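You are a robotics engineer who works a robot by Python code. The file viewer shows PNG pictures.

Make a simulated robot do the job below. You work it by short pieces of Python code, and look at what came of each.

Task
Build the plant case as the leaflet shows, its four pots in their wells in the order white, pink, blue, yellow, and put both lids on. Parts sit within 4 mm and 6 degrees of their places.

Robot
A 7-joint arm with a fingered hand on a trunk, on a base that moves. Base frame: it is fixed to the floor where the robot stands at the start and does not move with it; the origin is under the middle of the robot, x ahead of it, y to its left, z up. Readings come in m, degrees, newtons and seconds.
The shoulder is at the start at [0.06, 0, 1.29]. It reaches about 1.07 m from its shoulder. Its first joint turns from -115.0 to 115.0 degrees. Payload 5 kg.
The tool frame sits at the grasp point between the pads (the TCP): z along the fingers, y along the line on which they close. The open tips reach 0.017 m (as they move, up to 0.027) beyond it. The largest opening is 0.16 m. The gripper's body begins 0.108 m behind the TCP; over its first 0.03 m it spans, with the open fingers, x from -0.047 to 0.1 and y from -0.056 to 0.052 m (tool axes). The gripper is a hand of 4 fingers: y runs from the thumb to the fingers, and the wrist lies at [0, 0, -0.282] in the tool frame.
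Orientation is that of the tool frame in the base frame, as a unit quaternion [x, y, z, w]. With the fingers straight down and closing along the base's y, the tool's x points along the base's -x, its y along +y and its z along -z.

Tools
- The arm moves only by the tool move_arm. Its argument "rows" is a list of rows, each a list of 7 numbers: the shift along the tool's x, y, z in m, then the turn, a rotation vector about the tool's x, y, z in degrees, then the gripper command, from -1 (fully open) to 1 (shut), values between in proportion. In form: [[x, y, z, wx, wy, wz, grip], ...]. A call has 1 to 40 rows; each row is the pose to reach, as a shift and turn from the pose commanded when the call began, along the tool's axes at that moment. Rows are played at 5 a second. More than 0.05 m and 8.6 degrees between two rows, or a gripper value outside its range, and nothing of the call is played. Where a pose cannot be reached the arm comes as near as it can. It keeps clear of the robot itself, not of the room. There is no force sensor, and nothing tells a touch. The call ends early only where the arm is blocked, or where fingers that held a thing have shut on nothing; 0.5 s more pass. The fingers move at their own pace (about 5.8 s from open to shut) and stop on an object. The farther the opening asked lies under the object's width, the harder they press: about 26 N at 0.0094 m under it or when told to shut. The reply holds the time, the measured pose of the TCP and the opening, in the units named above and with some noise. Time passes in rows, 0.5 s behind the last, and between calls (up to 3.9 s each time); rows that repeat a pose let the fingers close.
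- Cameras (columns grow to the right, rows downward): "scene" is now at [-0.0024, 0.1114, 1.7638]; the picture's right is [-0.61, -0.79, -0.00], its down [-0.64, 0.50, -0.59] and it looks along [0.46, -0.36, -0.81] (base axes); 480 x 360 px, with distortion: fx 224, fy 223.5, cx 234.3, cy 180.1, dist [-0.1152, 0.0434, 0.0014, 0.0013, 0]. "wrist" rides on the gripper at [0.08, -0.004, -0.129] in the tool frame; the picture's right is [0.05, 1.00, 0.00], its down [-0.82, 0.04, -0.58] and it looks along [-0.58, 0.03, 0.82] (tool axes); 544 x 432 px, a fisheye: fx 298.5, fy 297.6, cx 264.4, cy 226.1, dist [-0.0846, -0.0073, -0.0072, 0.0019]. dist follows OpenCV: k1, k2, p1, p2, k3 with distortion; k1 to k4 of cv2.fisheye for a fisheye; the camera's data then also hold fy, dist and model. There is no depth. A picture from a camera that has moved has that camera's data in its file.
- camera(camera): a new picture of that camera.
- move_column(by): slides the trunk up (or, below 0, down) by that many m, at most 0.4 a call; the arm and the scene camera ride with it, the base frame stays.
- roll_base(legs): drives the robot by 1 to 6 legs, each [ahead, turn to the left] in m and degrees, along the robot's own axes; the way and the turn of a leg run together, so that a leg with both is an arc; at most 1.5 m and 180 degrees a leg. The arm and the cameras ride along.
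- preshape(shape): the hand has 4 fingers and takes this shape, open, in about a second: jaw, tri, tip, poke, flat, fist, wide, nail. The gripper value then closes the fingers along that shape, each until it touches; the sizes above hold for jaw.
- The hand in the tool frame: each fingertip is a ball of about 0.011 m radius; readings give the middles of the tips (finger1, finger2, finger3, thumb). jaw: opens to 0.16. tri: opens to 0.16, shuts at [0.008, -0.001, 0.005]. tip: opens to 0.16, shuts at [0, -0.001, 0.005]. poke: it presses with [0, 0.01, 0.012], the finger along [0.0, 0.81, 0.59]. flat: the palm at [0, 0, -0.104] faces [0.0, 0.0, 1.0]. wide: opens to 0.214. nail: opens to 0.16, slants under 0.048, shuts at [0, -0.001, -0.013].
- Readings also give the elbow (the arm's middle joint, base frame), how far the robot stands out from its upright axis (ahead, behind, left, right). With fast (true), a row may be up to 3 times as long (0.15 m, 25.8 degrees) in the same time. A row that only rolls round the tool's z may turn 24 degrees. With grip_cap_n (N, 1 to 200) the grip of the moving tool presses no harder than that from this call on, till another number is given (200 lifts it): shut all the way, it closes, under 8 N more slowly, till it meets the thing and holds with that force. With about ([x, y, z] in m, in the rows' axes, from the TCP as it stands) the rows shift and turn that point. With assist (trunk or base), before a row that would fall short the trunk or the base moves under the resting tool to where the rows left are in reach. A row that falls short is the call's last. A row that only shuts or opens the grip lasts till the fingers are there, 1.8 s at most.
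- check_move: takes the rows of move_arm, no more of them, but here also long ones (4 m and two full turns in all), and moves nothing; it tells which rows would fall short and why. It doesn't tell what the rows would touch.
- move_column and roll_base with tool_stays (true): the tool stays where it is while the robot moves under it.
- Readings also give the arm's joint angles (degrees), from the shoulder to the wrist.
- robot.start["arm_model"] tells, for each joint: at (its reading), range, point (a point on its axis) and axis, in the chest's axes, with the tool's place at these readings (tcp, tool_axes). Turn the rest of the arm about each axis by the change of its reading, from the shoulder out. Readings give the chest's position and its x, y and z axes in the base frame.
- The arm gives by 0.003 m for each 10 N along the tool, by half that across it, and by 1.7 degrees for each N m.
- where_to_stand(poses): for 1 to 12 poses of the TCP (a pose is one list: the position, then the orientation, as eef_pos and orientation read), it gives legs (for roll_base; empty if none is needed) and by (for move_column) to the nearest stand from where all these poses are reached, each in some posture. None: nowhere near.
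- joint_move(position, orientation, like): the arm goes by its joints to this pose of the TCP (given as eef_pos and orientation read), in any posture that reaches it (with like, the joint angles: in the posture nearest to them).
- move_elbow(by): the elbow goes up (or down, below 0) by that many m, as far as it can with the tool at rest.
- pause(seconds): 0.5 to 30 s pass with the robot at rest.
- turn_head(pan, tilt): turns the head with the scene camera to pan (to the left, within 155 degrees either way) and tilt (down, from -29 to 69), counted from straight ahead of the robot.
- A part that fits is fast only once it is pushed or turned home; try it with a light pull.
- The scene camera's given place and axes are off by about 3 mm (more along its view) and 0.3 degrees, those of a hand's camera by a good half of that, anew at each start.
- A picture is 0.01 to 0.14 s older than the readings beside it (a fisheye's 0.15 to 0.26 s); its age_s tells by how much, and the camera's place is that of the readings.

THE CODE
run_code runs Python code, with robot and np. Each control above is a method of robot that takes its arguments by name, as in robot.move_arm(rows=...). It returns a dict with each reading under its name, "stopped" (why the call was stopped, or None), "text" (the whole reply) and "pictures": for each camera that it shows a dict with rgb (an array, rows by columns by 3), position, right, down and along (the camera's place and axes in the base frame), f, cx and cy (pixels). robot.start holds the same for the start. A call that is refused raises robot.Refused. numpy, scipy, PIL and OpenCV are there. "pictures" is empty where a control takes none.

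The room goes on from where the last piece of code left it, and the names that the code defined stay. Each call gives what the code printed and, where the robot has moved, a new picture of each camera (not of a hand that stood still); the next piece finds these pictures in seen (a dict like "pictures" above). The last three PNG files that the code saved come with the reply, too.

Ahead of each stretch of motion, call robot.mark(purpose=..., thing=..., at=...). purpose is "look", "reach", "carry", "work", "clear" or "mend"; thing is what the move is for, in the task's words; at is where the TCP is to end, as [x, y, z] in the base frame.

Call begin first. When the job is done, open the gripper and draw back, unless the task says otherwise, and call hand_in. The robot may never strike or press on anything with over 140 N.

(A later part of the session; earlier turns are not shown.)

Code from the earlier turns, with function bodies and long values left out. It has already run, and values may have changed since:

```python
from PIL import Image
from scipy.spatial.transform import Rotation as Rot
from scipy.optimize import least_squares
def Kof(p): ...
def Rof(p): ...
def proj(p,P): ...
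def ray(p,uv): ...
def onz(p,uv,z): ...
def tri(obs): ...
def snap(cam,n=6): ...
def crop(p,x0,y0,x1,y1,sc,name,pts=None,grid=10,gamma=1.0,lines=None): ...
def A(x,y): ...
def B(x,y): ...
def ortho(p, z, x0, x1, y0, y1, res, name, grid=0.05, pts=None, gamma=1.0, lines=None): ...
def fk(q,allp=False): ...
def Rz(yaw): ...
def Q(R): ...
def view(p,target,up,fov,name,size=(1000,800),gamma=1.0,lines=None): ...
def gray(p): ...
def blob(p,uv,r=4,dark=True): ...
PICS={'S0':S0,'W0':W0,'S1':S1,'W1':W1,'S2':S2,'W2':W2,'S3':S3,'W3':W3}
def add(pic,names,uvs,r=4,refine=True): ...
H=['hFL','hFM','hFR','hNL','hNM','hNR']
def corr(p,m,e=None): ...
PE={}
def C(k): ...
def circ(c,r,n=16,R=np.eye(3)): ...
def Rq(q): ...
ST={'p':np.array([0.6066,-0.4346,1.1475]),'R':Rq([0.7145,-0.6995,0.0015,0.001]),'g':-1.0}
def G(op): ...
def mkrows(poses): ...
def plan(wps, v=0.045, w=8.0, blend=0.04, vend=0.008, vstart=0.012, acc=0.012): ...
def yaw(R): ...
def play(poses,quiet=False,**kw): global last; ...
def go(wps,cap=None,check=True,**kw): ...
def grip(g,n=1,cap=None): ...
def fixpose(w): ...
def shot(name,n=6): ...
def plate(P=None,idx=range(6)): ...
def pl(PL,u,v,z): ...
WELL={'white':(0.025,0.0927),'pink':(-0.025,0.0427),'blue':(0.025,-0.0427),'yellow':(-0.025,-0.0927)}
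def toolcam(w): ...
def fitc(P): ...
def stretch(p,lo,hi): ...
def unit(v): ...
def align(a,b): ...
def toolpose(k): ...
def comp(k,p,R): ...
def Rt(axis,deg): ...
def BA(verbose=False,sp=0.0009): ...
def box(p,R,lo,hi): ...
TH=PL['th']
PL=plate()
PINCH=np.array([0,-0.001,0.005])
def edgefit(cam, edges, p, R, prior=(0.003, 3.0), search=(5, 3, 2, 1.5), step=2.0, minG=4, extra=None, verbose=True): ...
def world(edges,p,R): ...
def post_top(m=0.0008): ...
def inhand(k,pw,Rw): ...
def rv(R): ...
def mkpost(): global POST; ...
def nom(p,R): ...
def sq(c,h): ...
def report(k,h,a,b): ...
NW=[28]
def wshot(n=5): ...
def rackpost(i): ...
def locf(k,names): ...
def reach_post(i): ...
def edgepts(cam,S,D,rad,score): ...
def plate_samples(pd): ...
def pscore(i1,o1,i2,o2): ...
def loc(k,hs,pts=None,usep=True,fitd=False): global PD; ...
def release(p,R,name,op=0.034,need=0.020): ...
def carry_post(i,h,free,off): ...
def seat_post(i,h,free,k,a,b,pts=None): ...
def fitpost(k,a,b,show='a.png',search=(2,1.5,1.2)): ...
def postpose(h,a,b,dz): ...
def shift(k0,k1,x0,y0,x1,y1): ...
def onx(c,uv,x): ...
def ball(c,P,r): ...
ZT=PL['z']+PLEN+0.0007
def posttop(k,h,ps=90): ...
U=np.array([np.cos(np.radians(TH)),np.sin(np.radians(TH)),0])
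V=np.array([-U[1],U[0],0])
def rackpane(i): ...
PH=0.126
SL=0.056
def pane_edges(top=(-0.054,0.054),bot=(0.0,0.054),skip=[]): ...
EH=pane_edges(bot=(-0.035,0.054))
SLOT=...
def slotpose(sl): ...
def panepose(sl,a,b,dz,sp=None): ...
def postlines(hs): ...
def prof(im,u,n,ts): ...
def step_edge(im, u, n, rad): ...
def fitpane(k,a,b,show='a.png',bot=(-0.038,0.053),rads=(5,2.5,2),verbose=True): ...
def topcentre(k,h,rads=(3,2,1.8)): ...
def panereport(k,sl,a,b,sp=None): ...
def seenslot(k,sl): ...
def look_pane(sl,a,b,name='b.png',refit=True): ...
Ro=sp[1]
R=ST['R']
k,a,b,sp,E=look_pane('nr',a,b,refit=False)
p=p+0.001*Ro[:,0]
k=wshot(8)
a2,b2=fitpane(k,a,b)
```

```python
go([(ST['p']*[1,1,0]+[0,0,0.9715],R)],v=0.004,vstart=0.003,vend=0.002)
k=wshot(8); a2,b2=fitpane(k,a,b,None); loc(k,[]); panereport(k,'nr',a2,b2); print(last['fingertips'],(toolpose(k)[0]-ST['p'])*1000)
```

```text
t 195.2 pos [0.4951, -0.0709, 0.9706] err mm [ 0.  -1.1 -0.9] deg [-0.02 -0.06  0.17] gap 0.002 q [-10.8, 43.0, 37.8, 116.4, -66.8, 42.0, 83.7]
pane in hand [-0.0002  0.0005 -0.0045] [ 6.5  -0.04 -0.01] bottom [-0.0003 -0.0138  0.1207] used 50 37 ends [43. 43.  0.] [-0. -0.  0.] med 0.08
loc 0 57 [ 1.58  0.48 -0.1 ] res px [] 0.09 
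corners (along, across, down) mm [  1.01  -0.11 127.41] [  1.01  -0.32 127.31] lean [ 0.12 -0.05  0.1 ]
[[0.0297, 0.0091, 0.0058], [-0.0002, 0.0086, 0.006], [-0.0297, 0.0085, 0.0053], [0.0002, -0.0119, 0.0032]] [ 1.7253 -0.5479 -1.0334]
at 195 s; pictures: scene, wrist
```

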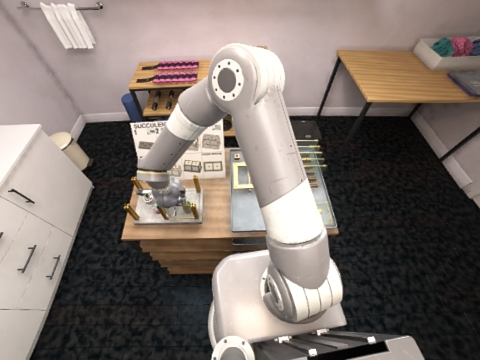

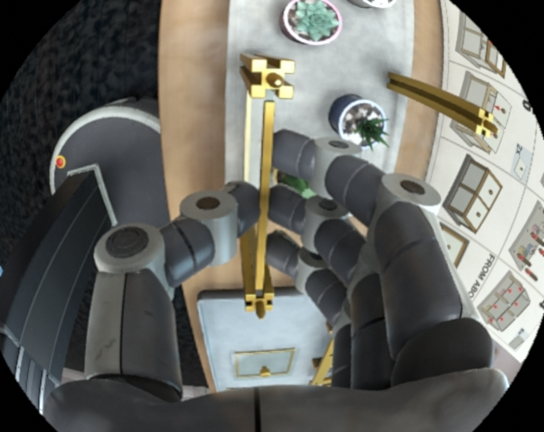

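```python
import inspect
def fitpane(k,a,b,show='a.png',bot=(-0.038,0.053),rads=(5,2.5,2),verbose=True,sy=0.5):
    tc=toolcam(PICS[k]); I=tc['rgb'].astype(np.float32); Y=(I[...,0]+I[...,1])/2-0.75*I[...,2]
    a=np.array(a,float); x=np.zeros(6); pose=lambda x:(a+x[:3],b@Rot.from_rotvec(x[3:]).as_matrix())
    xt=np.linspace(-0.053,0.053,50); xb=np.arange(bot[0],bot[1],0.002)
    Lp=np.r_[np.c_[xt,-0.00205+0*xt,0.002+0*xt],np.c_[xb,-0.00205+0*xb,PH-0.003+0*xb]]; Rp=np.r_[np.c_[xt,0.00205+0*xt,0*xt],np.c_[xb,0.00205+0*xb,PH-0.004+0*xb]]
    En=np.array([[SL,0,0.0005],[-SL,0,0],[SL,0,PH-0.0035]]); Ed=np.array([[1,0,0],[-1,0,0],[1,0,0.]])
    for rad in rads:
        p,R=pose(x); P=lambda X:proj(tc,p+X@R.T)
        ul,ur=P(Lp),P(Rp); d=P(Lp+[1e-4,0,0])-ul; d/=np.linalg.norm(d,axis=1)[:,None]; n=np.c_[-d[:,1],d[:,0]]; n*=np.sign(((ur-ul)*n).sum(1))[:,None]
        tl,gl=step_edge(Y,ul,-n,rad); tr,gr=step_edge(Y,ur,n,rad); ok=(gl>5)&(gr>5)&(np.abs(tl+tr)<2.2)
        cen=(ul+ur)/2+n*((tr-tl)/2)[:,None]
        ue=P(En); de=P(En+1e-4*Ed)-ue; de/=np.linalg.norm(de,axis=1)[:,None]; side=np.c_[-de[:,1],de[:,0]]
        rs=[step_edge(Y,ue+side*o,de,5 if rad>4 else 3.5) for o in(-0.8,0,0.8)]; te=np.mean([r[0] for r in rs],0); ge=np.mean([r[1] for r in rs],0); end=ue+de*te[:,None]; oke=(ge>14)
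        def f(x):
            p,R=pose(x); P=lambda X:proj(tc,p+X@R.T)
            return np.r_[(((P(Lp)+P(Rp))/2-cen)*n).sum(1)*ok/0.4,((P(En)-end)*de).sum(1)*oke/0.2,x[:3]/0.002,x[3:]/np.radians([3,sy,2])]
        o=least_squares(f,x,x_scale=1e-3,loss='soft_l1'); x=o.x
    a,b=pose(x)
    if verbose: print('pane in hand',a,rv(b),'bottom',a+b@[0,0,PH],'used',ok[:50].sum(),ok[50:].sum(),'ends',np.round(ge),np.round(o.fun[-9:-6]*.2,2),'med',np.round(np.median(np.abs(o.fun[:-9][ok]))*.4,2))
    if show: crop(tc,215,45,305,320,4.5,show,lines=world(EH,a,b),grid=20)
    return a,b
def look_pane(sl,a,b,name='b.png'):
    k=wshot(6); a,b=fitpane(k,a,b,None,sy=0.08)
    loc(k,[]); sp,tp=seenslot(k,sl); E=panereport(k,sl,a,b,sp); pt,Rt_=toolpose(k)
    o1=crop(C(k),230,45,285,110,8,None,lines=world(post_top(0),tp,Rz(90+TH))+box(pt+Rt_@a,Rt_@b,[-0.056,-0.002,PH-0.004],[0.056,0.002,PH-0.004])); o2=crop(C(k),230,45,285,110,8,None); o3=crop(C(k),230,150,270,215,8,None,lines=postlines(H))
    Image.fromarray(np.hstack([o1,o2,o3])).save(name); return k,a,b,sp,E
R2=Rz(84.7)@Rt('x',-6.3)
def reach_pane(i):
    pg,Rg=nom(rackpane(i)-[0,0,0.008]-R2@PINCH,R2); p0=ST['p']
    robot.mark(purpose='reach',thing='pane %d'%(i+1),at=list(pg))
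    mid=np.array([min(0.64,(p0[0]+pg[0])/2),-0.37,1.04])
    go([(p0*[1,1,0]+[0,0,1.04],ST['R']),(mid,None,G(0.013)),(pg-0.002*U+[0,0.01,0.075],Rg),(pg-0.002*U+[0,0,0.026],Rg)],blend=[0.025,0.12,0.035],vend=0.004)
    k=wshot(6); a,b=inhand(k,rackpane(i),Rz(84.7)@Rt('x',-2)); a,b=fitpane(k,a,b,None,bot=(0.047,0.054),sy=0.1); pt,Rt_=toolpose(k); P=pt+Rt_@a
    print('top - expected mm',np.round((P-rackpane(i))*1000,1),'lean',rv(Rz(84.7).T@Rt_@b),last['fingertips'])
    crop(toolcam(PICS[k]),200,40,400,290,3.5,'a.png',lines=world(pane_edges(bot=(0.046,0.054)),a,b),grid=20)
    return k,P,yaw(Rt_@b)
def take_pane(i,sl,k,P,yw):
    assert np.linalg.norm((P-rackpane(i))[:2])<0.004 and abs(yw-84.7)<1.2
    P=P.copy(); P[2]=(P[2]+0.9518)/2
    Rr=Rz(yw)@Rt('x',-6.3); pg,Rg=comp(k,P+[0.0003,0,-0.0085]-Rr@PINCH,Rr); o=0.003 if i<5 else 0.0
    go([(pg-o*U+[0,0,0.018],Rg),(pg-o*U,Rg)],blend=0.004,v=0.01,vstart=0.005,vend=0.003,acc=0.004)
    r=play([(pg-o/2*U,Rg,1)]+[(pg+0.0005*U,Rg,1)]*3,grip_cap_n=18); print(r['fingertips'])
    kb=wshot(); a,b=fitpane(kb,[0,0,-0.004],Rt('x',5),None,bot=(0.047,0.054),sy=0.15)
    bp=b@Rt('x',6.3-rv(b)[0]); ap=a+[0,0.0004,0]
    p,R=nom(*panepose(sl,ap,bp,0.008)); p0=ST['p'].copy()
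    robot.mark(purpose='carry',thing='pane %d'%(i+1),at=list(p-[0,0,0.136]))
    mid=np.array([min(0.63,p0[0]-0.04),-0.45,p[2]+0.035])
    go([(p0+[-0.002,0,0.075],ST['R']),(mid,None),(p+[0,0,0.035],R),(p,R)],blend=[0.035,0.1,0.015],vstart=0.004,vend=0.003,acc=0.006,v=0.04)
    print(last['fingertips']); return look_pane(sl,ap,bp)
release(ST['p']*[1,1,0]+[0,0,0.9695],R,'pane 1',op=0.016,need=0.007)
k,P,yw=reach_pane(1)
k,a,b,sp,E=take_pane(1,'nl',k,P,yw)
```

```text
t 196.3 pos [0.4955, -0.0694, 0.9693] err mm [ 0.4  0.4 -0.2] deg [0.06 0.02 0.17] gap 0.0163 q [-11.0, 43.2, 37.6, 116.3, -66.9, 41.7, 84.0]
t 200.4 pos [0.6393, -0.6945, 0.9765] err mm [ 4.5 -0.8  0.8] deg [0.31 0.04 0.11] gap 0.0122 q [61.2, 51.7, 39.3, 98.3, -56.2, 46.6, -6.5]
pane in hand [ 0.0009 -0.0035  0.0271] [ 3.94 -0.2  -0.25] bottom [ 0.0005 -0.0122  0.1528] used 50 4 ends [24. 24. 35.] [-0.04  0.01  0.09] med 0.13
top - expected mm [ 1.4  0.2 -2.9] lean [-2.28 -0.05 -0.2 ] [[0.0299, 0.0172, 0.0074], [0.0, 0.0169, 0.0059], [-0.0295, 0.0175, 0.0064], [0.0, -0.0195, 0.0044]]
t 201.5 pos [0.6337, -0.6933, 0.9468] err mm [ 1.6 -0.9  0.5] deg [ 0.4   0.02 -0.13] gap 0.0122 q [59.8, 54.0, 36.9, 98.6, -57.3, 43.0, -3.9]
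t 202.7 pos [0.6367, -0.6942, 0.9459] err mm [ 1.1 -1.5 -0.4] deg [ 0.4   0.02 -0.13] gap 0.0 q [59.6, 54.2, 36.9, 98.1, -57.2, 43.3, -4.0]
[[0.03, 0.0085, 0.0052], [0.0004, 0.0095, 0.0064], [-0.0292, 0.0093, 0.0062], [0.0001, -0.0134, 0.0033]]
pane in hand [ 0.0003 -0.0002 -0.0069] [ 3.58 -0.18 -0.12] bottom [-0.0001 -0.0081  0.1189] used 50 4 ends [26. 26. 35.] [-0.05 -0.02  0.07] med 0.1
t 208.7 pos [0.5091, 0.0631, 1.1034] err mm [ 0.9  0.8 -0.6] deg [-0.12 -0.01  0.04] gap 0.0 q [-18.3, 43.0, 47.0, 93.4, -61.7, 69.1, 67.4]
[[0.03, 0.0085, 0.0052], [0.0004, 0.0095, 0.0064], [-0.0292, 0.0093, 0.0062], [0.0001, -0.0134, 0.0033]]
pane in hand [-0.0002  0.0005 -0.0064] [ 5.96 -0.17 -0.26] bottom [-0.0006 -0.0125  0.119 ] used 50 17 ends [21. 30.  5.] [ 0.01  0.01 -0.  ] med 0.17
loc 0 85 [0.63 0.33 0.83] res px [] 0.1 
post top off [ 0.37  0.27 -0.  ] 34
corners (along, across, down) mm [-0.49  1.26 -8.04] [-0.49  1.38 -8.63] lean [-0.38 -0.27 -0.06]
at 209 s; pictures: scene, wrist, a.png, b.png
```

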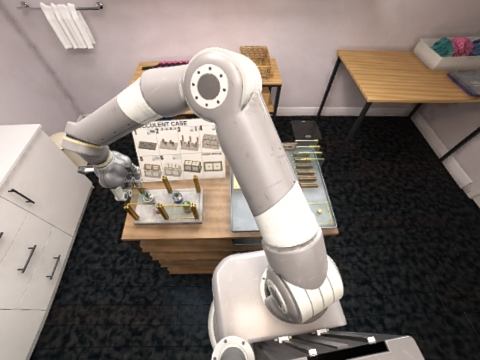

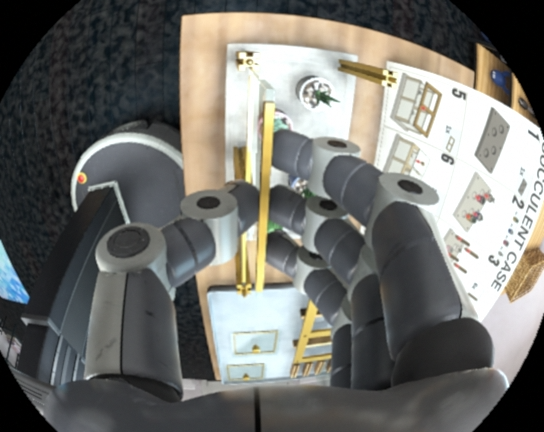

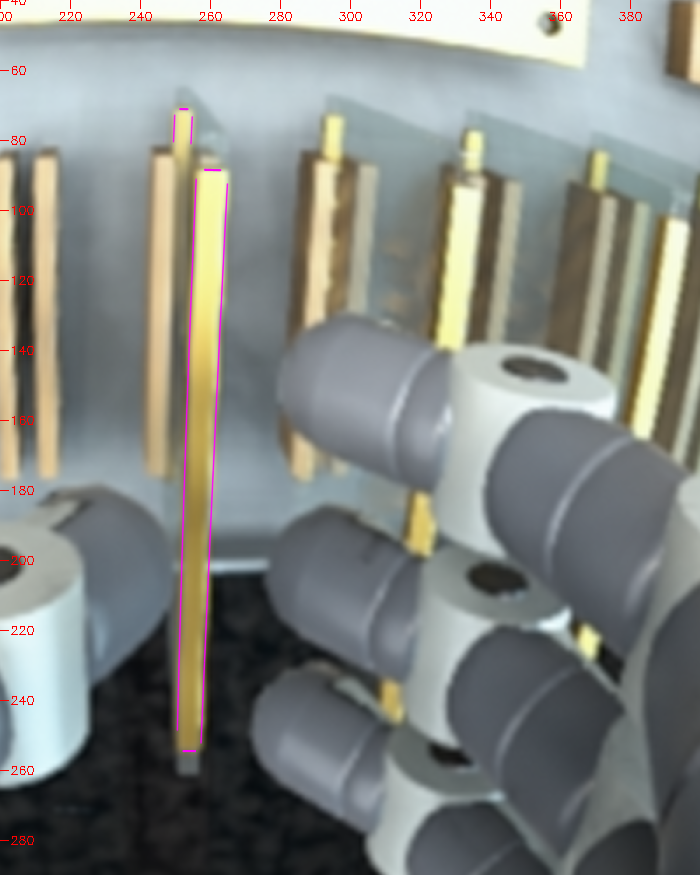

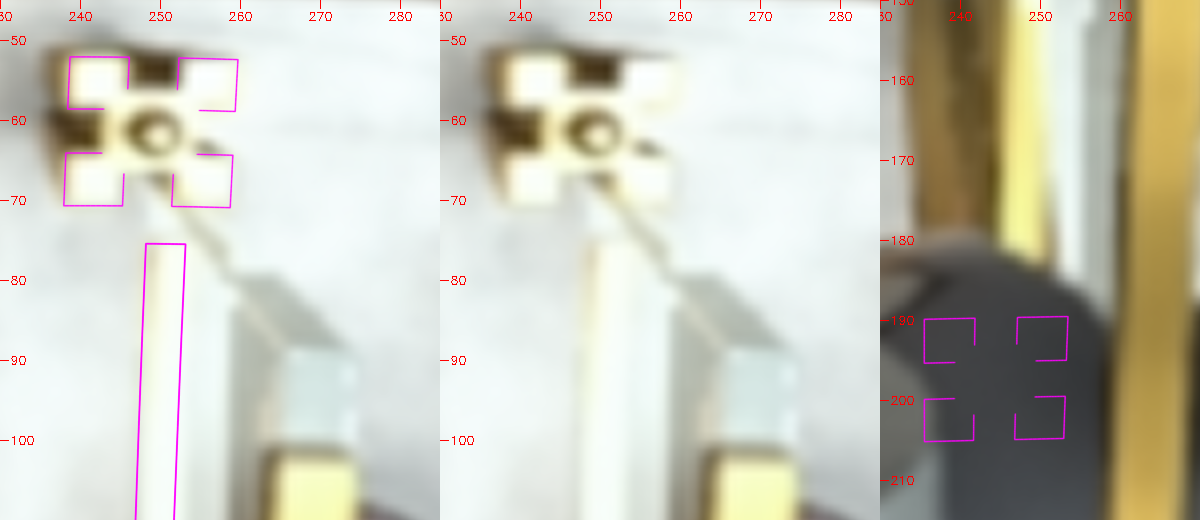

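```python
def enter_pane(i,sl,k,a,b,sp,E):
    robot.mark(purpose='work',thing='pane %d'%(i+1),at=list(ST['p']-[0,0,0.136]))
    for dz in(0.0025,0.002):
        e=np.array(E)
        if np.abs(e[:,0]).max()<0.8 and np.abs(e[:,1]).max()<0.7: break
        p,R=comp(k,*panepose(sl,a,b,dz,sp)); go([(p,R)],v=0.004,vstart=0.003,vend=0.002)
        k,a,b,sp,E=look_pane(sl,a,b)
    p,R=comp(k,*panepose(sl,a,b,0,sp)); h=ST['p'][2]-p[2]; z0=(toolpose(k)[0]-ST['p'])[2]
    play([(p+[0,0,z],R,1) for z in np.linspace(h,-0.004,int(np.ceil((h+0.004)/0.0025))+1)[1:]])
    k,a2,b2,sp,E=look_pane(sl,a,b); give=(toolpose(k)[0]-ST['p'])[2]-z0; print('give mm',give*1000)
    ok=min(E[0][2],E[1][2])>0.0022 and abs(rv(b2)[1]-rv(b)[1])<0.5
    return ok,p,R,k,a2,b2,sp,E
def slide_pane(i,sl,p,R,k,a,b,sp,E):
    Ro=sp[1]; e=np.mean(E,0); p=ST['p']-0.6*(e[0]*Ro[:,0]+e[1]*Ro[:,1])+[0,0,e[2]]; z0=(toolpose(k)[0]-ST['p'])[2]
    go([(p-[0,0,0.015],R),(p-[0,0,0.132],R)],blend=0.005,v=0.014,vstart=0.005,vend=0.002,acc=0.002)
    k=wshot(6); a2,b2=fitpane(k,a,b,None); loc(k,[]); E1=panereport(k,sl,a2,b2); zt=toolpose(k)[0][2]; print('press give',(zt-ST['p'][2]-z0)*1000)
    crop(C(k),200,30,400,340,2.6,'c.png',grid=20)
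    assert E1[0][2]>0.1262
    zs=zt+(a[2]-a2[2])*0.5-z0
    go([(ST['p']*[1,1,0]+[0,0,zs+0.0022],R)],v=0.004,vstart=0.003,vend=0.002)
    k=wshot(6); a2,b2=fitpane(k,a,b,None); loc(k,[]); E2=panereport(k,sl,a2,b2); print('pull give',((toolpose(k)[0]-ST['p'])[2]-z0)*1000)
    rise=np.mean(E1,0)[2]-np.mean(E2,0)[2]; print('rise mm',rise*1000)
    return rise,ST['p']*[1,1,0]+[0,0,zs]
ok,p,R,k,a,b,sp,E=enter_pane(1,'nl',k,a,b,sp,E); print(ok)
if ok: rise,ps=slide_pane(1,'nl',p,R,k,a,b,sp,E)
```

```text
t 210.2 pos [0.5082, 0.0631, 1.0909] err mm [ 0.6  0.8 -0.8] deg [ 0.17  0.01 -0.04] gap 0.0 q [-18.0, 43.7, 46.8, 94.3, -61.5, 67.1, 68.5]
pane in hand [-0.0001  0.0005 -0.0066] [ 6.04 -0.17 -0.19] bottom [-0.0005 -0.0127  0.1187] used 50 20 ends [24. 38.  7.] [-0. -0.  0.] med 0.2
loc 0 79 [ 0.02 -0.31 -0.21] res px [] 0.1 
post top off [0.31 0.31 0.09] 32
corners (along, across, down) mm [ 0.05 -1.16  4.74] [ 0.05 -1.29  5.37] lean [0.13 0.29 0.06]
give mm -1.2765471511779758
True
t 213.2 pos [0.5083, 0.0629, 0.9678] err mm [-0.1  0.7  3.1] deg [ 0.17  0.01 -0.12] gap 0.0 q [-21.7, 54.8, 40.9, 95.0, -68.6, 55.9, 79.4]
pane in hand [ 0.0002  0.0007 -0.0071] [ 6.5  -0.21 -0.1 ] bottom [-0.0003 -0.0136  0.1181] used 50 43 ends [33. 41.  0.] [-0. -0.  0.] med 0.12
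loc 0 82 [ 1.42 -0.38  0.09] res px [] 0.13 
corners (along, across, down) mm [  0.29  -0.1  127.08] [  0.29  -0.42 127.55] lean [0.6  0.22 0.15]
press give 4.194212702582134
t 214.0 pos [0.5102, 0.0629, 0.972] err mm [1.8 0.7 0.6] deg [0.17 0.17 0.13] gap 0.0 q [-21.5, 54.4, 41.1, 95.0, -68.2, 56.3, 79.0]
pane in hand [-0.0001  0.0007 -0.0068] [ 6.55 -0.04 -0.05] bottom [-0.0002 -0.0137  0.1184] used 50 42 ends [32. 40.  0.] [-0. -0.  0.] med 0.11
loc 0 81 [-0.02 -0.33 -1.54] res px [] 0.09 
corners (along, across, down) mm [  0.66  -0.24 124.55] [  0.67  -0.53 125.54] lean [0.77 0.46 0.13]
pull give 0.0947370153567828
rise mm 2.276128258015986
at 214 s; pictures: scene, wrist, b.png, c.png
```

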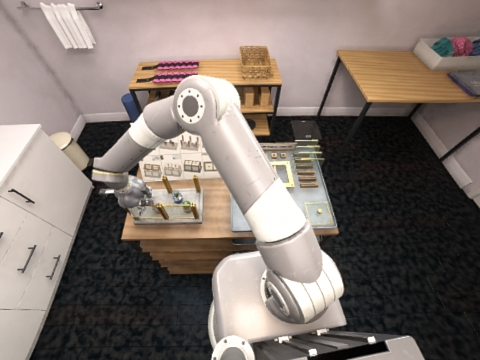

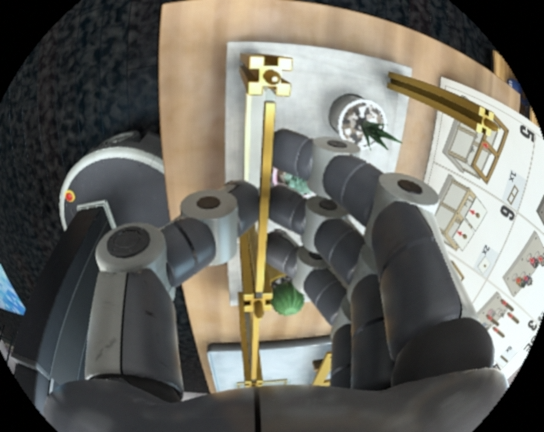

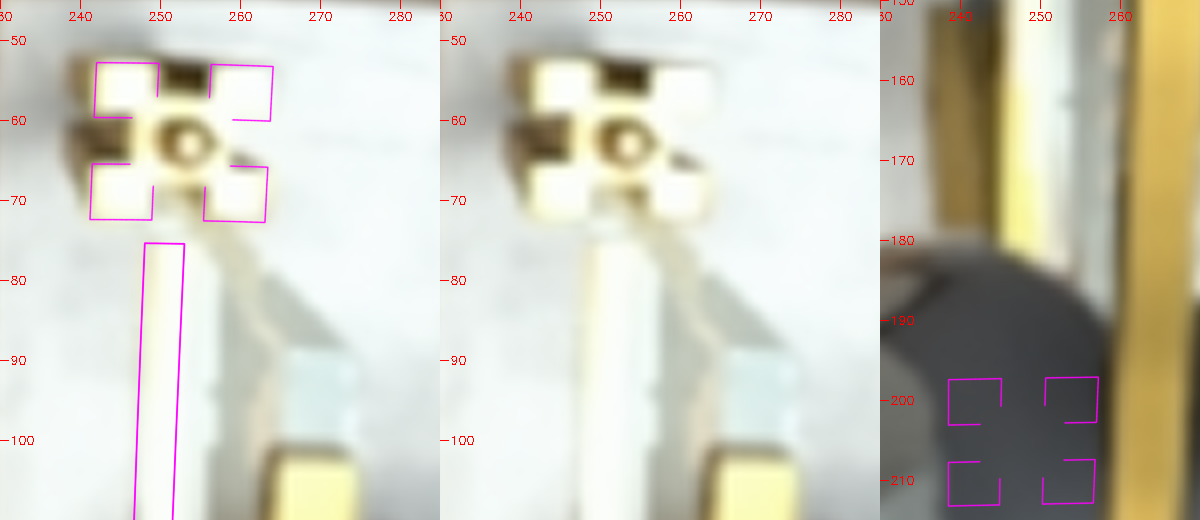

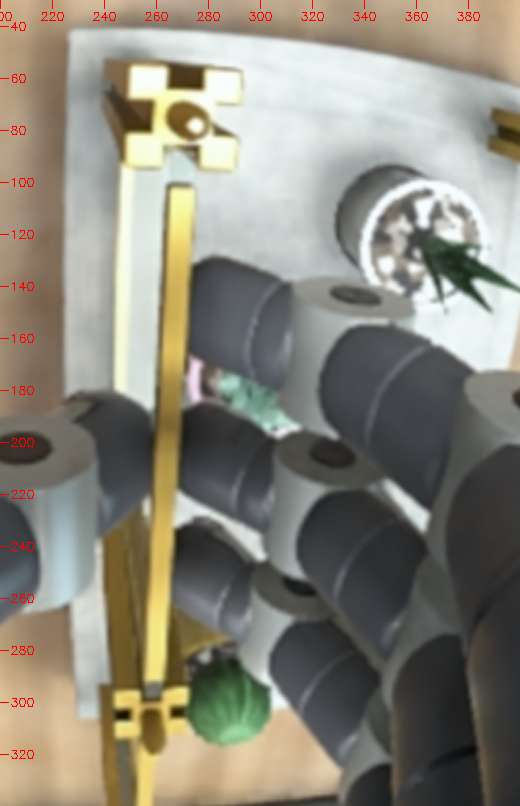

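```python
def rise_px(k0,k1):
    # the far post's top against the pane's own strip end, and the near post's top
    far=shift(k0,k1,240,290,276,318); near=shift(k0,k1,246,52,298,98); return np.round(far,2),np.round(near,2)
kp,kq='W%d'%(NW[0]-1),'W%d'%NW[0]; print('pane2',rise_px(kp,kq))
ks=[x for x in PICS if x[0]=='W' and 'cmd' in PICS[x] and abs(PICS[x]['cmd'][0][1]+0.07)<0.003 and PICS[x]['cmd'][0][2]<0.98 and PICS[x]['cmd'][0][0]<0.5]; print(ks); print('pane1',rise_px(ks[-2],ks[-1]))
robot.mark(purpose='mend',thing='pane 2',at=list(ps))
go([(ps+[0,0,0.03],R)],v=0.012,vstart=0.005,vend=0.004,acc=0.004)
k=wshot(6); loc(k,[]); zup=(toolpose(k)[0]-ST['p'])[2]; print('free error going up',zup*1000)
go([(ps+[0,0,-0.007],R)],v=0.012,vstart=0.005,vend=0.002,acc=0.003)
kp=wshot(6); a2,b2=fitpane(kp,a,b,None); loc(kp,[]); panereport(kp,'nl',a2,b2)
for dz in(-0.0005,0.0004,0.0012,0.002):
    if dz<0: go([(ps+[0,0,dz],R)],v=0.004,vstart=0.003,vend=0.002)
    else: play([(ps+[0,0,dz],R,1)])
    k=wshot(6); f_,n_=rise_px(kp,k); print(dz,f_,n_,'scale change',f_[1]-n_[1])
    if f_[1]<-2.0: break
```

```text
pane2 (array([-0.41, -2.02], dtype=float32), array([-0.59,  0.55], dtype=float32))
['W67', 'W68', 'W69']
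pane1 (array([ 0.22, -0.32], dtype=float32), array([0.31, 0.07], dtype=float32))
t 215.2 pos [0.5092, 0.0615, 1.0005] err mm [ 0.8 -0.7  1.3] deg [ 0.24 -0.08  0.04] gap 0.0 q [-20.6, 51.6, 42.3, 95.5, -66.4, 58.3, 76.7]
loc 0 81 [ 0.84  0.71 -1.44] res px [] 0.09 
free error going up -0.1421491060906721
t 216.7 pos [0.509, 0.0628, 0.9677] err mm [0.6 0.6 5.5] deg [ 0.17  0.01 -0.04] gap 0.0 q [-21.6, 55.0, 41.0, 94.9, -68.8, 56.1, 79.5]
pane in hand [ 0.0001  0.0008 -0.0076] [ 6.61 -0.12 -0.14] bottom [-0.0002 -0.0137  0.1176] used 50 40 ends [31. 36.  0.] [-0.   -0.01  0.  ] med 0.11
loc 0 83 [ 0.66 -0.23  0.02] res px [] 0.11 
corners (along, across, down) mm [  0.75  -0.28 126.58] [  0.76  -0.52 127.48] lean [0.64 0.42 0.11]
t 217.3 pos [0.509, 0.0629, 0.9682] err mm [ 0.6  0.7 -0.5] deg [0.17 0.17 0.13] gap 0.0 q [-21.6, 54.8, 41.1, 94.9, -68.6, 56.2, 79.3]
-0.0005 [-0.29 -0.29] [-0.24  0.22] scale change -0.51
t 217.8 pos [0.5091, 0.0631, 0.9699] err mm [0.7 0.9 0.3] deg [0.17 0.17 0.13] gap 0.0 q [-21.5, 54.6, 41.2, 94.9, -68.5, 56.3, 79.2]
0.0004 [-0.36 -1.1 ] [-0.28  0.88] scale change -1.98
t 218.3 pos [0.5092, 0.0626, 0.971] err mm [0.8 0.4 0.6] deg [0.17 0.17 0.13] gap 0.0 q [-21.4, 54.5, 41.2, 95.1, -68.5, 56.2, 79.1]
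0.0012 [-0.57 -2.35] [-0.55  0.66] scale change -3.01
at 218 s; pictures: scene, wrist
```

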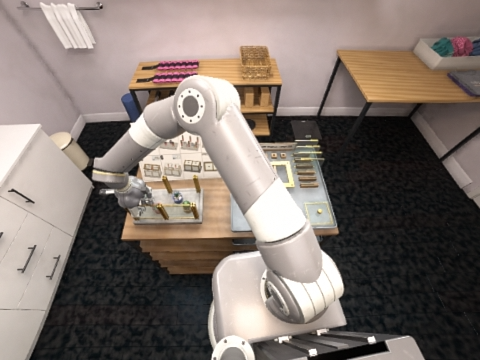

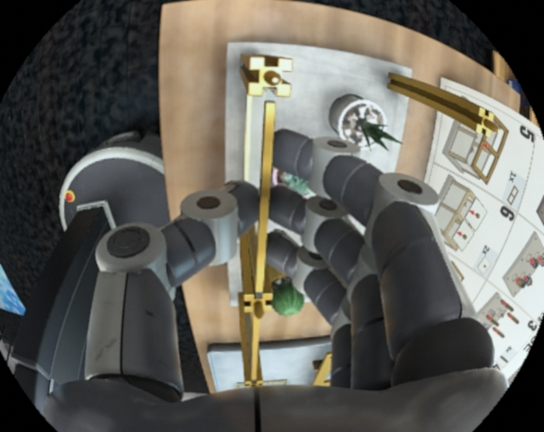

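```python
a,b=fitpane(k,a,b,None,sy=0.05); loc(k,[]); sp=(slotpose('nl')[0]+[0.0001,0.0002,0],slotpose('nl')[1])
p,R=comp(k,*panepose('nl',a,b,0.008,sp)); R=Rot.from_matrix([R,ST['R']@Rt('x',-0.6)]).mean().as_matrix(); p=comp(k,*panepose('nl',a,b,0.008,sp))[0]
print(p,ST['p'],rv(ST['R'].T@R))
go([(p,R)],v=0.02,vstart=0.005,vend=0.003,acc=0.004)
k,a,b,sp,E=look_pane('nl',a,b)
ok,p,R,k,a,b,sp,E=enter_pane(1,'nl',k,a,b,sp,E); print(ok)
def slide_pane(i,sl,p,R,k,a,b,sp,E):
    Ro=sp[1]; pt,Rt_=toolpose(k); z0=(pt-ST['p'])[2]
    pe,Re=comp(k,*panepose(sl,a,b,-0.1275,(sp[0]-0.0002*Ro[:,1],Ro))); Re=Rot.from_matrix([Re,R]).mean().as_matrix()
    go([(ST['p']+(pe-ST['p'])*[0.6,0.6,0]-[0,0,0.012],R),(pe-[0,0,0.006],Re)],blend=0.005,v=0.014,vstart=0.005,vend=0.002,acc=0.002); R=Re
    kp=wshot(6); a2,b2=fitpane(kp,a,b,None,sy=0.1); loc(kp,[]); E1=panereport(kp,sl,a2,b2); zt=toolpose(kp)[0][2]; print('press give',(zt-ST['p'][2]-z0)*1000,'z0',z0*1000)
    crop(C(kp),200,30,400,340,2.6,'c.png',grid=20)
    assert np.mean(E1,0)[2]>0.1262
    return kp,ST['p']*[1,1,0]+[0,0,zt+0.0004-0.5*z0],R
def steppull(kp,ps,R,dzs):
    for j,dz in enumerate(dzs):
        if j==0: go([(ps+[0,0,dz],R)],v=0.004,vstart=0.003,vend=0.002)
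        else: play([(ps+[0,0,dz],R,1)])
        k=wshot(6); f_,n_=rise_px(kp,k); rise=-(f_[1]-n_[1])/1.28; print('pull',dz,'rise mm',rise)
        if rise>1.4: break
    return rise
if ok:
    kp,ps,R=slide_pane(1,'nl',p,R,k,a,b,sp,E); rise=steppull(kp,ps,R,[0.0005,0.0014])
```

```text
pane in hand [ 0.      0.0006 -0.0068] [ 6.39 -0.19  0.15] bottom [-0.0004 -0.0134  0.1184] used 50 40 ends [31. 44.  0.] [-0. -0.  0.] med 0.12
loc 0 82 [ 0.77  0.35 -0.58] res px [] 0.09 
[0.5074 0.0622 1.1035] [0.5084 0.0622 0.9704] [-0.6  -0.15 -0.18]
t 220.6 pos [0.509, 0.0617, 1.1047] err mm [ 1.6 -0.5  1.2] deg [ 0.04  0.13 -0.05] gap 0.0 q [-17.9, 42.8, 47.4, 93.8, -61.8, 69.0, 67.6]
pane in hand [ 0.0002  0.0008 -0.0067] [ 6.92 -0.2   0.17] bottom [-0.0002 -0.0144  0.1184] used 50 26 ends [21. 29.  2.] [-0.  0.  0.] med 0.12
loc 0 83 [ 0.65  0.4  -2.9 ] res px [] 0.13 
post top off [0.27 0.37 0.13] 26
corners (along, across, down) mm [-0.98  0.08 -6.09] [-0.98 -0.62 -6.29] lean [ 0.5  -0.09  0.32]
t 222.1 pos [0.5087, 0.0625, 1.0939] err mm [ 2.  -0.5  0.6] deg [-0.14  0.07  0.11] gap 0.0 q [-18.5, 43.3, 46.7, 94.4, -62.5, 67.7, 68.7]
pane in hand [-0.      0.0008 -0.0066] [ 6.65 -0.2   0.11] bottom [-0.0004 -0.0138  0.1186] used 50 31 ends [23. 36.  2.] [ 0. -0. -0.] med 0.19
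loc 0 81 [-0.24  0.08  0.32] res px [] 0.07 
post top off [0.16 0.12 0.01] 31
corners (along, across, down) mm [-0.64 -0.04  1.59] [-0.63  0.45  1.4 ] lean [-0.3  -0.09 -0.23]
give mm 2.6367086836631692
False
at 222 s; pictures: scene, wrist, b.png
```

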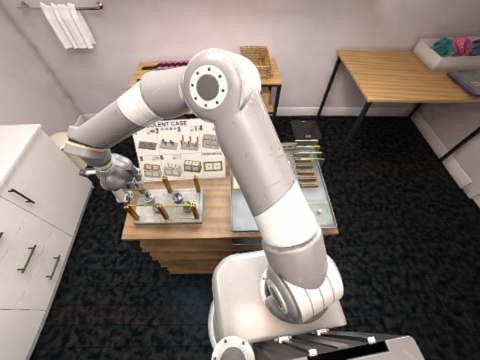

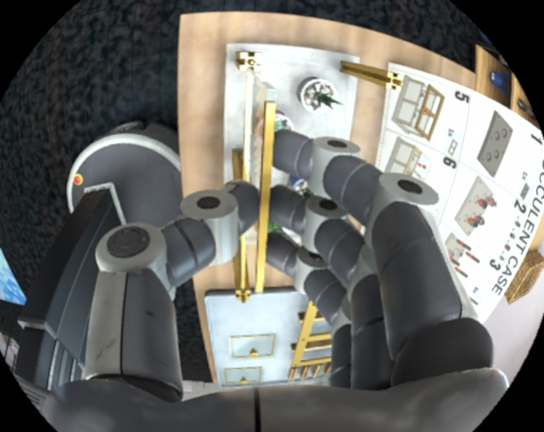

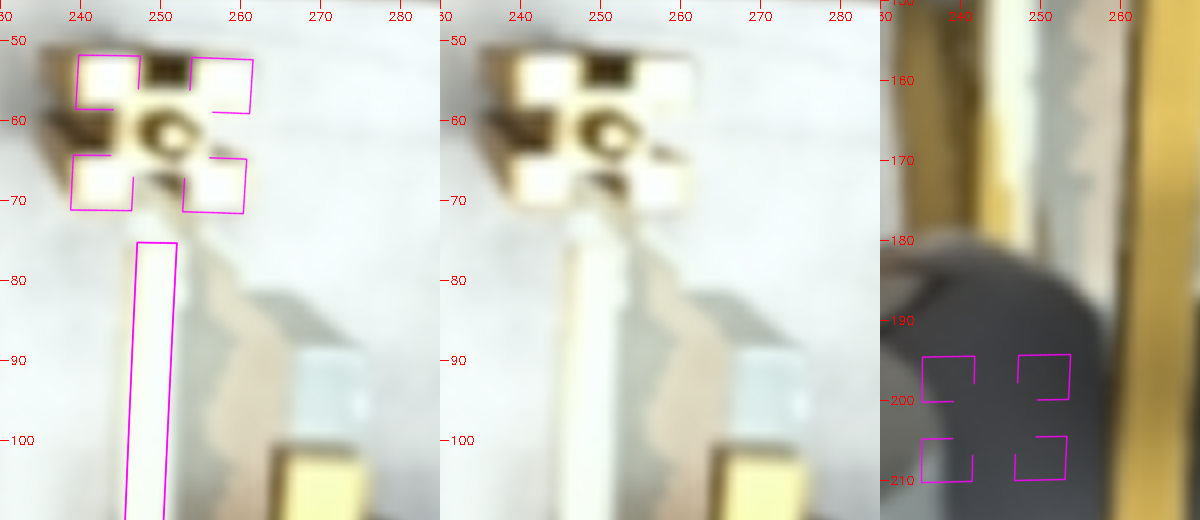

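```python
k0=k; play([(ST['p']-[0,0,0.002],R,1),(ST['p']-[0,0,0.004],R,1)])
k,a,b,sp,E=look_pane('nl',a,b); print(topcentre(k,'hFL')[1])
if np.mean(E,0)[2]>0.004:
    kp,ps,R=slide_pane(1,'nl',p,R,k,a,b,sp,E); print(ps); rise=steppull(kp,ps,R,[0.0005,0.0014])
```

```text
t 222.8 pos [0.5073, 0.0632, 1.0912] err mm [0.6 0.2 1.9] deg [-0.14  0.07  0.11] gap 0.0 q [-18.7, 43.6, 46.5, 94.4, -62.6, 67.4, 69.0]
pane in hand [ 0.0001  0.0008 -0.0068] [ 6.57 -0.2   0.08] bottom [-0.0003 -0.0137  0.1184] used 50 17 ends [23. 38.  1.] [-0. -0. -0.] med 0.16
loc 0 82 [1.2  0.2  0.03] res px [] 0.1 
post top off [0.21 0.13 0.19] 26
corners (along, across, down) mm [0.21 0.1  4.41] [0.21 0.67 4.14] lean [-0.37 -0.13 -0.26]
[-0.3402  0.1411  0.2195]
t 225.9 pos [0.5077, 0.065, 0.966] err mm [0.9 2.4 5.9] deg [ 0.35 -0.22  0.19] gap 0.0001 q [-22.4, 54.7, 40.4, 95.4, -69.8, 55.3, 80.9]
pane in hand [-0.0001  0.0009 -0.0078] [ 7.05 -0.23  0.34] bottom [-0.0005 -0.0146  0.1173] used 50 41 ends [36. 41.  6.] [-0.   -0.01  0.  ] med 0.13
loc 0 82 [ 0.94 -1.01  1.1 ] res px [] 0.1 
corners (along, across, down) mm [  1.6   -0.15 126.9 ] [  1.6   -0.37 127.71] lean [0.05 0.37 0.1 ]
press give 5.22458745152643 z0 1.9601559613260378
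[0.5068 0.0626 0.9667]
t 226.7 pos [0.507, 0.0633, 0.9671] err mm [ 0.2  0.7 -0.1] deg [ 0.2  -0.05  0.1 ] gap 0.0001 q [-22.3, 54.4, 40.5, 95.7, -69.5, 55.4, 80.7]
pull 0.0005 rise mm 0.17968747
t 227.2 pos [0.5075, 0.0622, 0.9687] err mm [ 0.7 -0.4  0.6] deg [ 0.2  -0.05  0.1 ] gap 0.0001 q [-22.1, 54.3, 40.5, 95.8, -69.5, 55.4, 80.6]
pull 0.0014 rise mm -0.40625
at 227 s; pictures: scene, wrist, b.png, c.png
```

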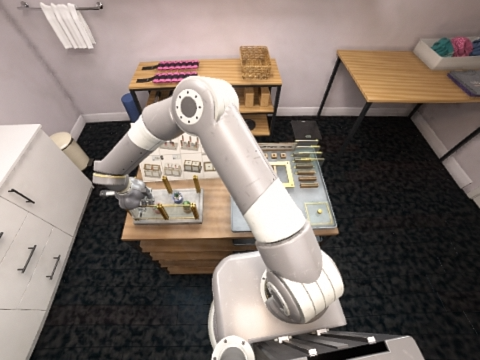

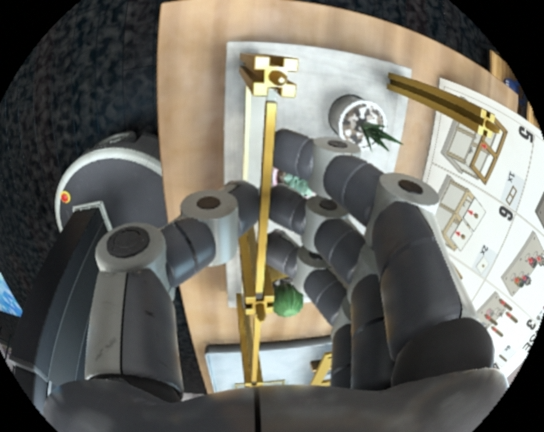

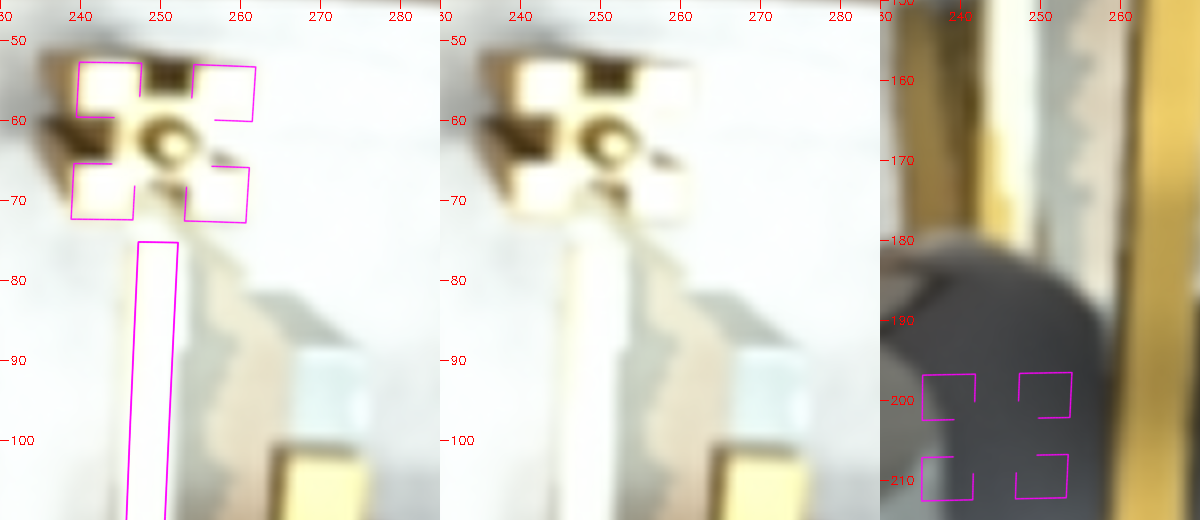

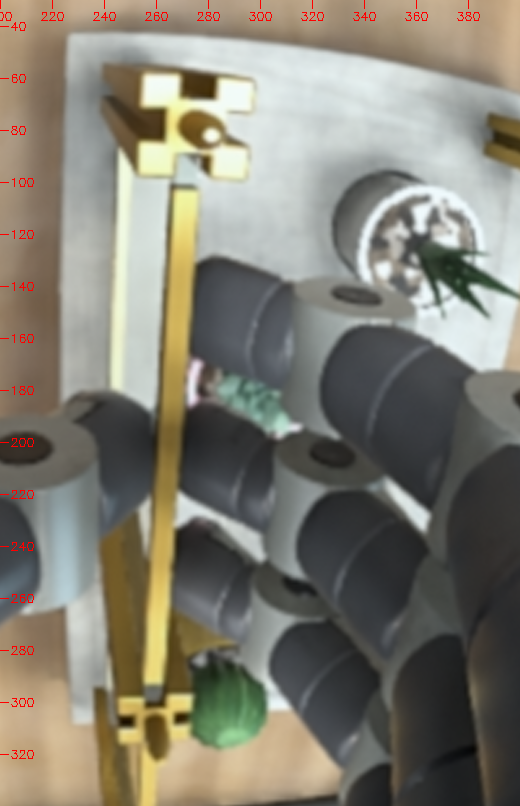

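```python
def handz(k,sl):
    if k not in PE: loc(k,[])
    h0,h1,_=SLOT[sl]; A_=topcentre(k,h0)[0]; B_=topcentre(k,h1)[0]; hc=C(k)['position'][2]-ZT
    return toolpose(k)[0][2]+hc*(0.135/np.linalg.norm(A_-B_)-1)
def show(ks,sl):
    for x in ks: z=handz(x,sl); print(x,'cmd %.1f hand %.1f diff %.1f'%(PICS[x]['cmd'][0][2]*1000,z*1000,(z-PICS[x]['cmd'][0][2])*1000))
show(['W67','W68','W69'],'nr')
play([(ST['p']+[0,0,0.0008],R,1)]); k=wshot(6)
ks=[x for x in PICS if x[0]=='W' and 'cmd' in PICS[x] and abs(PICS[x]['cmd'][0][1]-0.062)<0.003 and PICS[x]['cmd'][0][2]<1.01 and PICS[x]['cmd'][0][0]<0.52]
show(ks,'nl')
```

```text
W67 cmd 975.3 hand 976.5 diff 1.2
W68 cmd 965.3 hand 970.7 diff 5.4
W69 cmd 971.5 hand 970.8 diff -0.7
t 227.7 pos [0.5073, 0.062, 0.9678] err mm [ 0.5 -0.6 -1.1] deg [ 0.2  -0.05  0.1 ] gap 0.0001 q [-22.1, 54.3, 40.5, 95.8, -69.4, 55.4, 80.6]
W74 cmd 964.7 hand 968.4 diff 3.7
W75 cmd 971.4 hand 970.5 diff -0.9
W76 cmd 999.2 hand 999.4 diff 0.3
W77 cmd 962.2 hand 968.0 diff 5.8
loc 0 81 [ 1.05 -0.25  0.01] res px [] 0.08 
W78 cmd 968.7 hand 968.3 diff -0.4
loc 0 81 [ 0.87 -0.03 -0.63] res px [] 0.1 
W79 cmd 969.6 hand 969.3 diff -0.3
W80 cmd 970.4 hand 970.5 diff 0.1
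W84 cmd 960.1 hand 967.6 diff 7.6
loc 0 83 [1.57 0.29 0.6 ] res px [] 0.1 
W85 cmd 967.2 hand 968.1 diff 1.0
loc 0 80 [ 1.07  0.55 -0.87] res px [] 0.09 
W86 cmd 968.1 hand 968.1 diff 0.0
loc 0 81 [1.19 0.16 0.27] res px [] 0.1 
W87 cmd 968.9 hand 968.4 diff -0.4
at 228 s; pictures: scene, wrist
```

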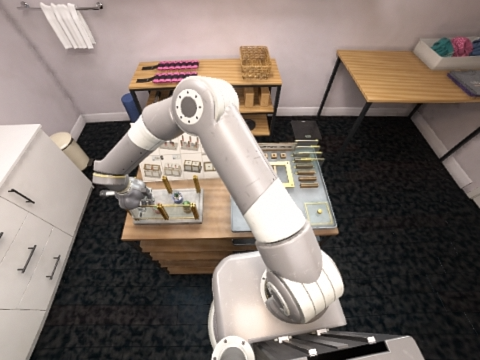

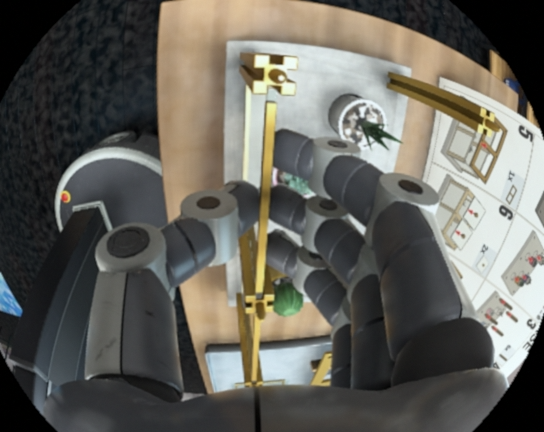

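```python
for j in range(2):
    play([(ST['p']+[0,0,0.0008],R,1)]); k=wshot(6); show([k],'nl')
    if handz(k,'nl')>0.9696: break
```

```text
t 228.1 pos [0.5077, 0.0611, 0.9699] err mm [ 0.9 -1.5  0.2] deg [ 0.2  -0.05  0.1 ] gap 0.0001 q [-22.1, 54.2, 40.5, 95.8, -69.4, 55.5, 80.5]
loc 0 81 [ 0.96  1.06 -1.1 ] res px [] 0.11 
W88 cmd 969.7 hand 969.2 diff -0.5
t 228.6 pos [0.5084, 0.0635, 0.9704] err mm [ 1.6  0.9 -0.1] deg [ 0.2  -0.05  0.1 ] gap 0.0001 q [-22.2, 54.2, 40.6, 95.7, -69.3, 55.6, 80.4]
loc 0 81 [ 0.49 -0.61 -0.53] res px [] 0.09 
W89 cmd 970.5 hand 970.1 diff -0.3
at 229 s; pictures: scene, wrist
```

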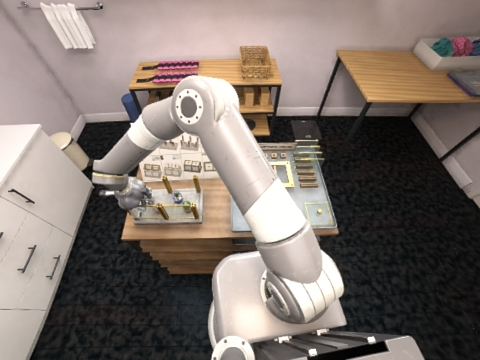

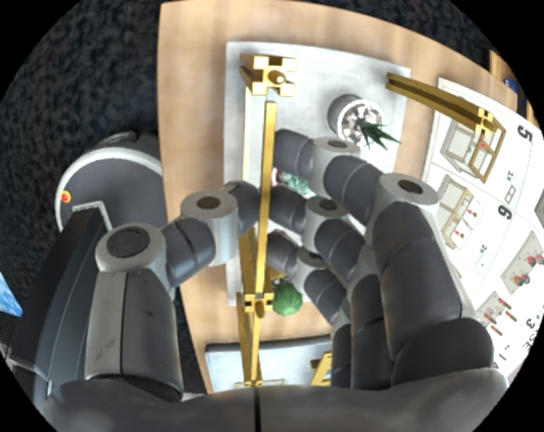

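```python
robot.mark(purpose='work',thing='pane 2',at=[0.507,0.062,0.967])
ps=ST['p']*[1,1,0]+[0,-0.001,0.9668]
play([(ps,R,1)])
release(ps+[0,0,0.001],R,'pane 2',op=0.028,need=0.007)
P=pl(PL,-0.0675,-0.135,ZT-0.015)+[0.0003,0,0]; Rr=Rz(90+TH)@Rt('x',-4.8); pg,Rg=nom(P-Rr@np.array([0,0.0,0.005]),Rr)
robot.mark(purpose='reach',thing='post 5',at=list(pg))
go([(ST['p']*[1,1,0]+[0,0,1.025],None),(pg*[1,1,0]+[0,0,1.025],Rg),(pg,Rg)],blend=[0.02,0.02],vend=0.004)
k0=wshot(6); loc(k0,[]); a5,b5=inhand(k0,P+[0,0,0.015],Rz(90+TH)); a5,b5=edgefit(toolcam(PICS[k0]),post_top(),a5,b5,prior=([0.002,0.002,0.0003],0.3),search=(3,2)); print(a5+b5@[0,0,0.015],(toolpose(k0)[0]-ST['p'])*1000)
crop(C(k0),180,0,400,300,3,'a.png',grid=20)
```

```text
t 229.3 pos [0.5078, 0.0613, 0.9671] err mm [ 1.  -0.3  0.3] deg [ 0.2  -0.05  0.1 ] gap 0.0001 q [-22.2, 54.4, 40.4, 95.8, -69.5, 55.3, 80.7]
t 230.3 pos [0.5077, 0.0611, 0.9673] err mm [ 0.9 -0.5 -0.5] deg [ 0.2  -0.05  0.1 ] gap 0.0239 q [-22.2, 54.3, 40.4, 95.8, -69.4, 55.3, 80.6]
t 232.7 pos [0.4902, -0.1377, 0.9681] err mm [0.8 1.3 1.3] deg [-0.01  0.1   0.09] gap 0.0273 q [-0.5, 41.0, 40.3, 124.1, -69.4, 38.4, 82.6]
loc 0 46 [-0.44 -1.65 -0.83] res px [] 0.09 
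fit: used 43 of 46 median px 0.14
[ 0.0037 -0.0001  0.0019] [ 0.2717 -0.4013  0.4616]
at 233 s; pictures: scene, wrist, a.png
```

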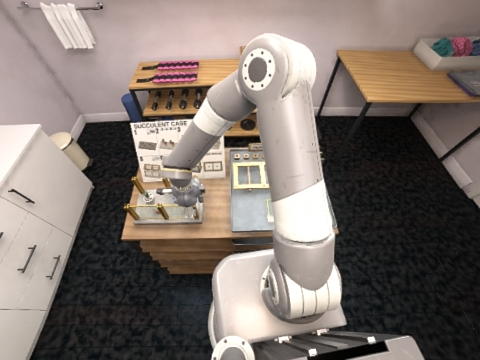

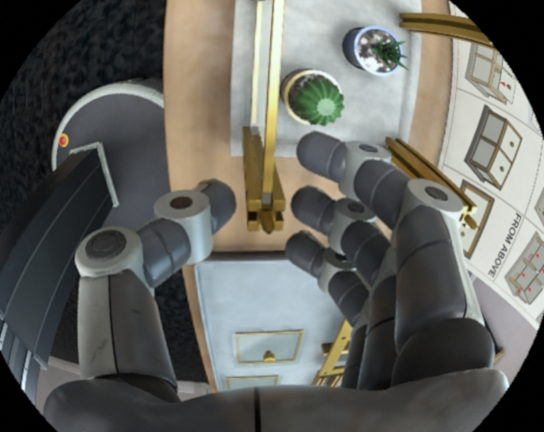

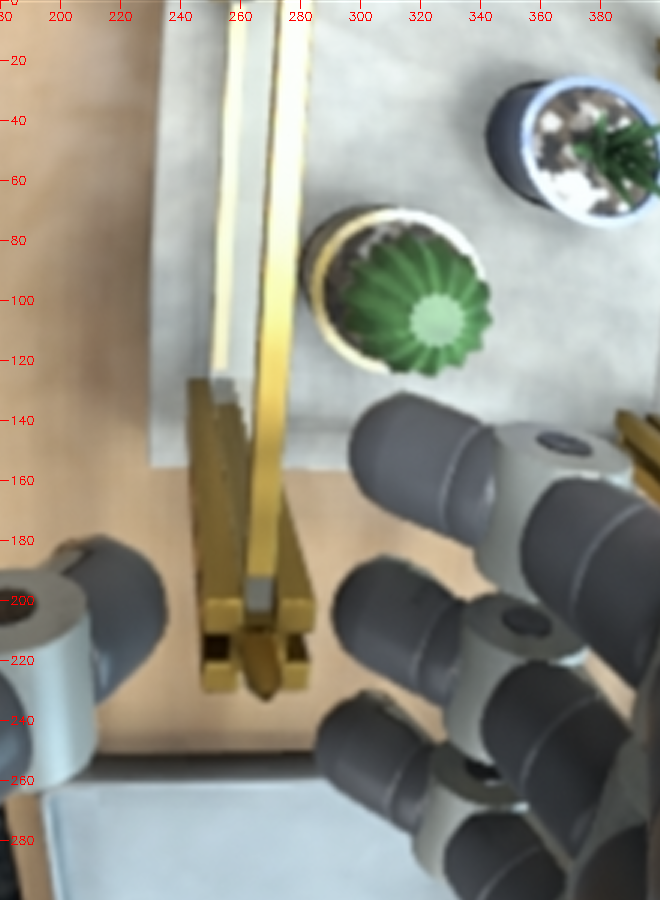

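```python
robot.mark(purpose='work',thing='post 5',at=list(ST['p']+[0,0,0.002]))
pg=ST['p']+0.0013*V; play([(pg,Rg,G(0.009))]*4,grip_cap_n=16); print(last['fingertips'])
def hz(k):
    loc(k,[]); A_=topcentre(k,'hNR')[0]; c=C(k); return (toolpose(k)[0]-PICS[k]['cmd'][0])*1000
k1=wshot(6); print(hz(k1))
play([(pg+[0,0,0.002],Rg,G(0.009))]); k2=wshot(6); print(hz(k2))
def sc(k0,k1): return shift(k0,k1,280,68,346,128),shift(k0,k1,342,24,410,78),shift(k0,k1,238,118,262,135),shift(k0,k1,222,145,244,165),shift(k0,k1,244,195,290,235)
print(np.round(sc(k0,k1),2),np.round(sc(k1,k2),2))
c=C(k1); Pq=np.array([pl(PL,*WELL['yellow'],0.89),pl(PL,*WELL['blue'],0.885),pl(PL,-0.087,-0.155,0.85)]); print('a free rise of 2 mm gives',proj(c,Pq-[0,0,0.002])-proj(c,Pq))
```

```text
t 234.0 pos [0.4885, -0.1374, 0.9669] err mm [-1.   0.3  0.1] deg [-0.01  0.1   0.09] gap 0.0146 q [-0.8, 41.0, 40.2, 124.1, -69.6, 38.4, 83.0]
[[0.0306, 0.0119, 0.004], [0.0001, 0.0177, 0.0061], [-0.0303, 0.0126, 0.0042], [0.0, -0.0176, 0.0031]]
loc 0 47 [ 0.95 -0.79 -0.33] res px [] 0.09 
[-0.0186 -0.5006 -0.2528]
t 234.7 pos [0.4889, -0.137, 0.9664] err mm [-0.6  0.7 -2.4] deg [-0.01  0.1   0.09] gap 0.0125 q [-0.7, 41.0, 40.3, 124.1, -69.4, 38.5, 82.8]
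loc 0 47 [ 0.53 -1.22  0.66] res px [] 0.07 
[-0.0283 -0.567  -1.742 ]
[[0.51 1.74]
 [0.52 1.39]
 [0.16 1.46]
 [0.17 1.72]
 [0.89 3.26]] [[-0.08 -0.26]
 [-0.24 -0.23]
 [ 0.09 -0.13]
 [ 0.38 -0.31]
 [ 0.02 -0.54]]
a free rise of 2 mm gives [[-0.7025 -0.5495]
 [-1.1359 -0.1858]
 [ 0.0382 -0.8396]]
at 235 s; pictures: scene, wrist
```

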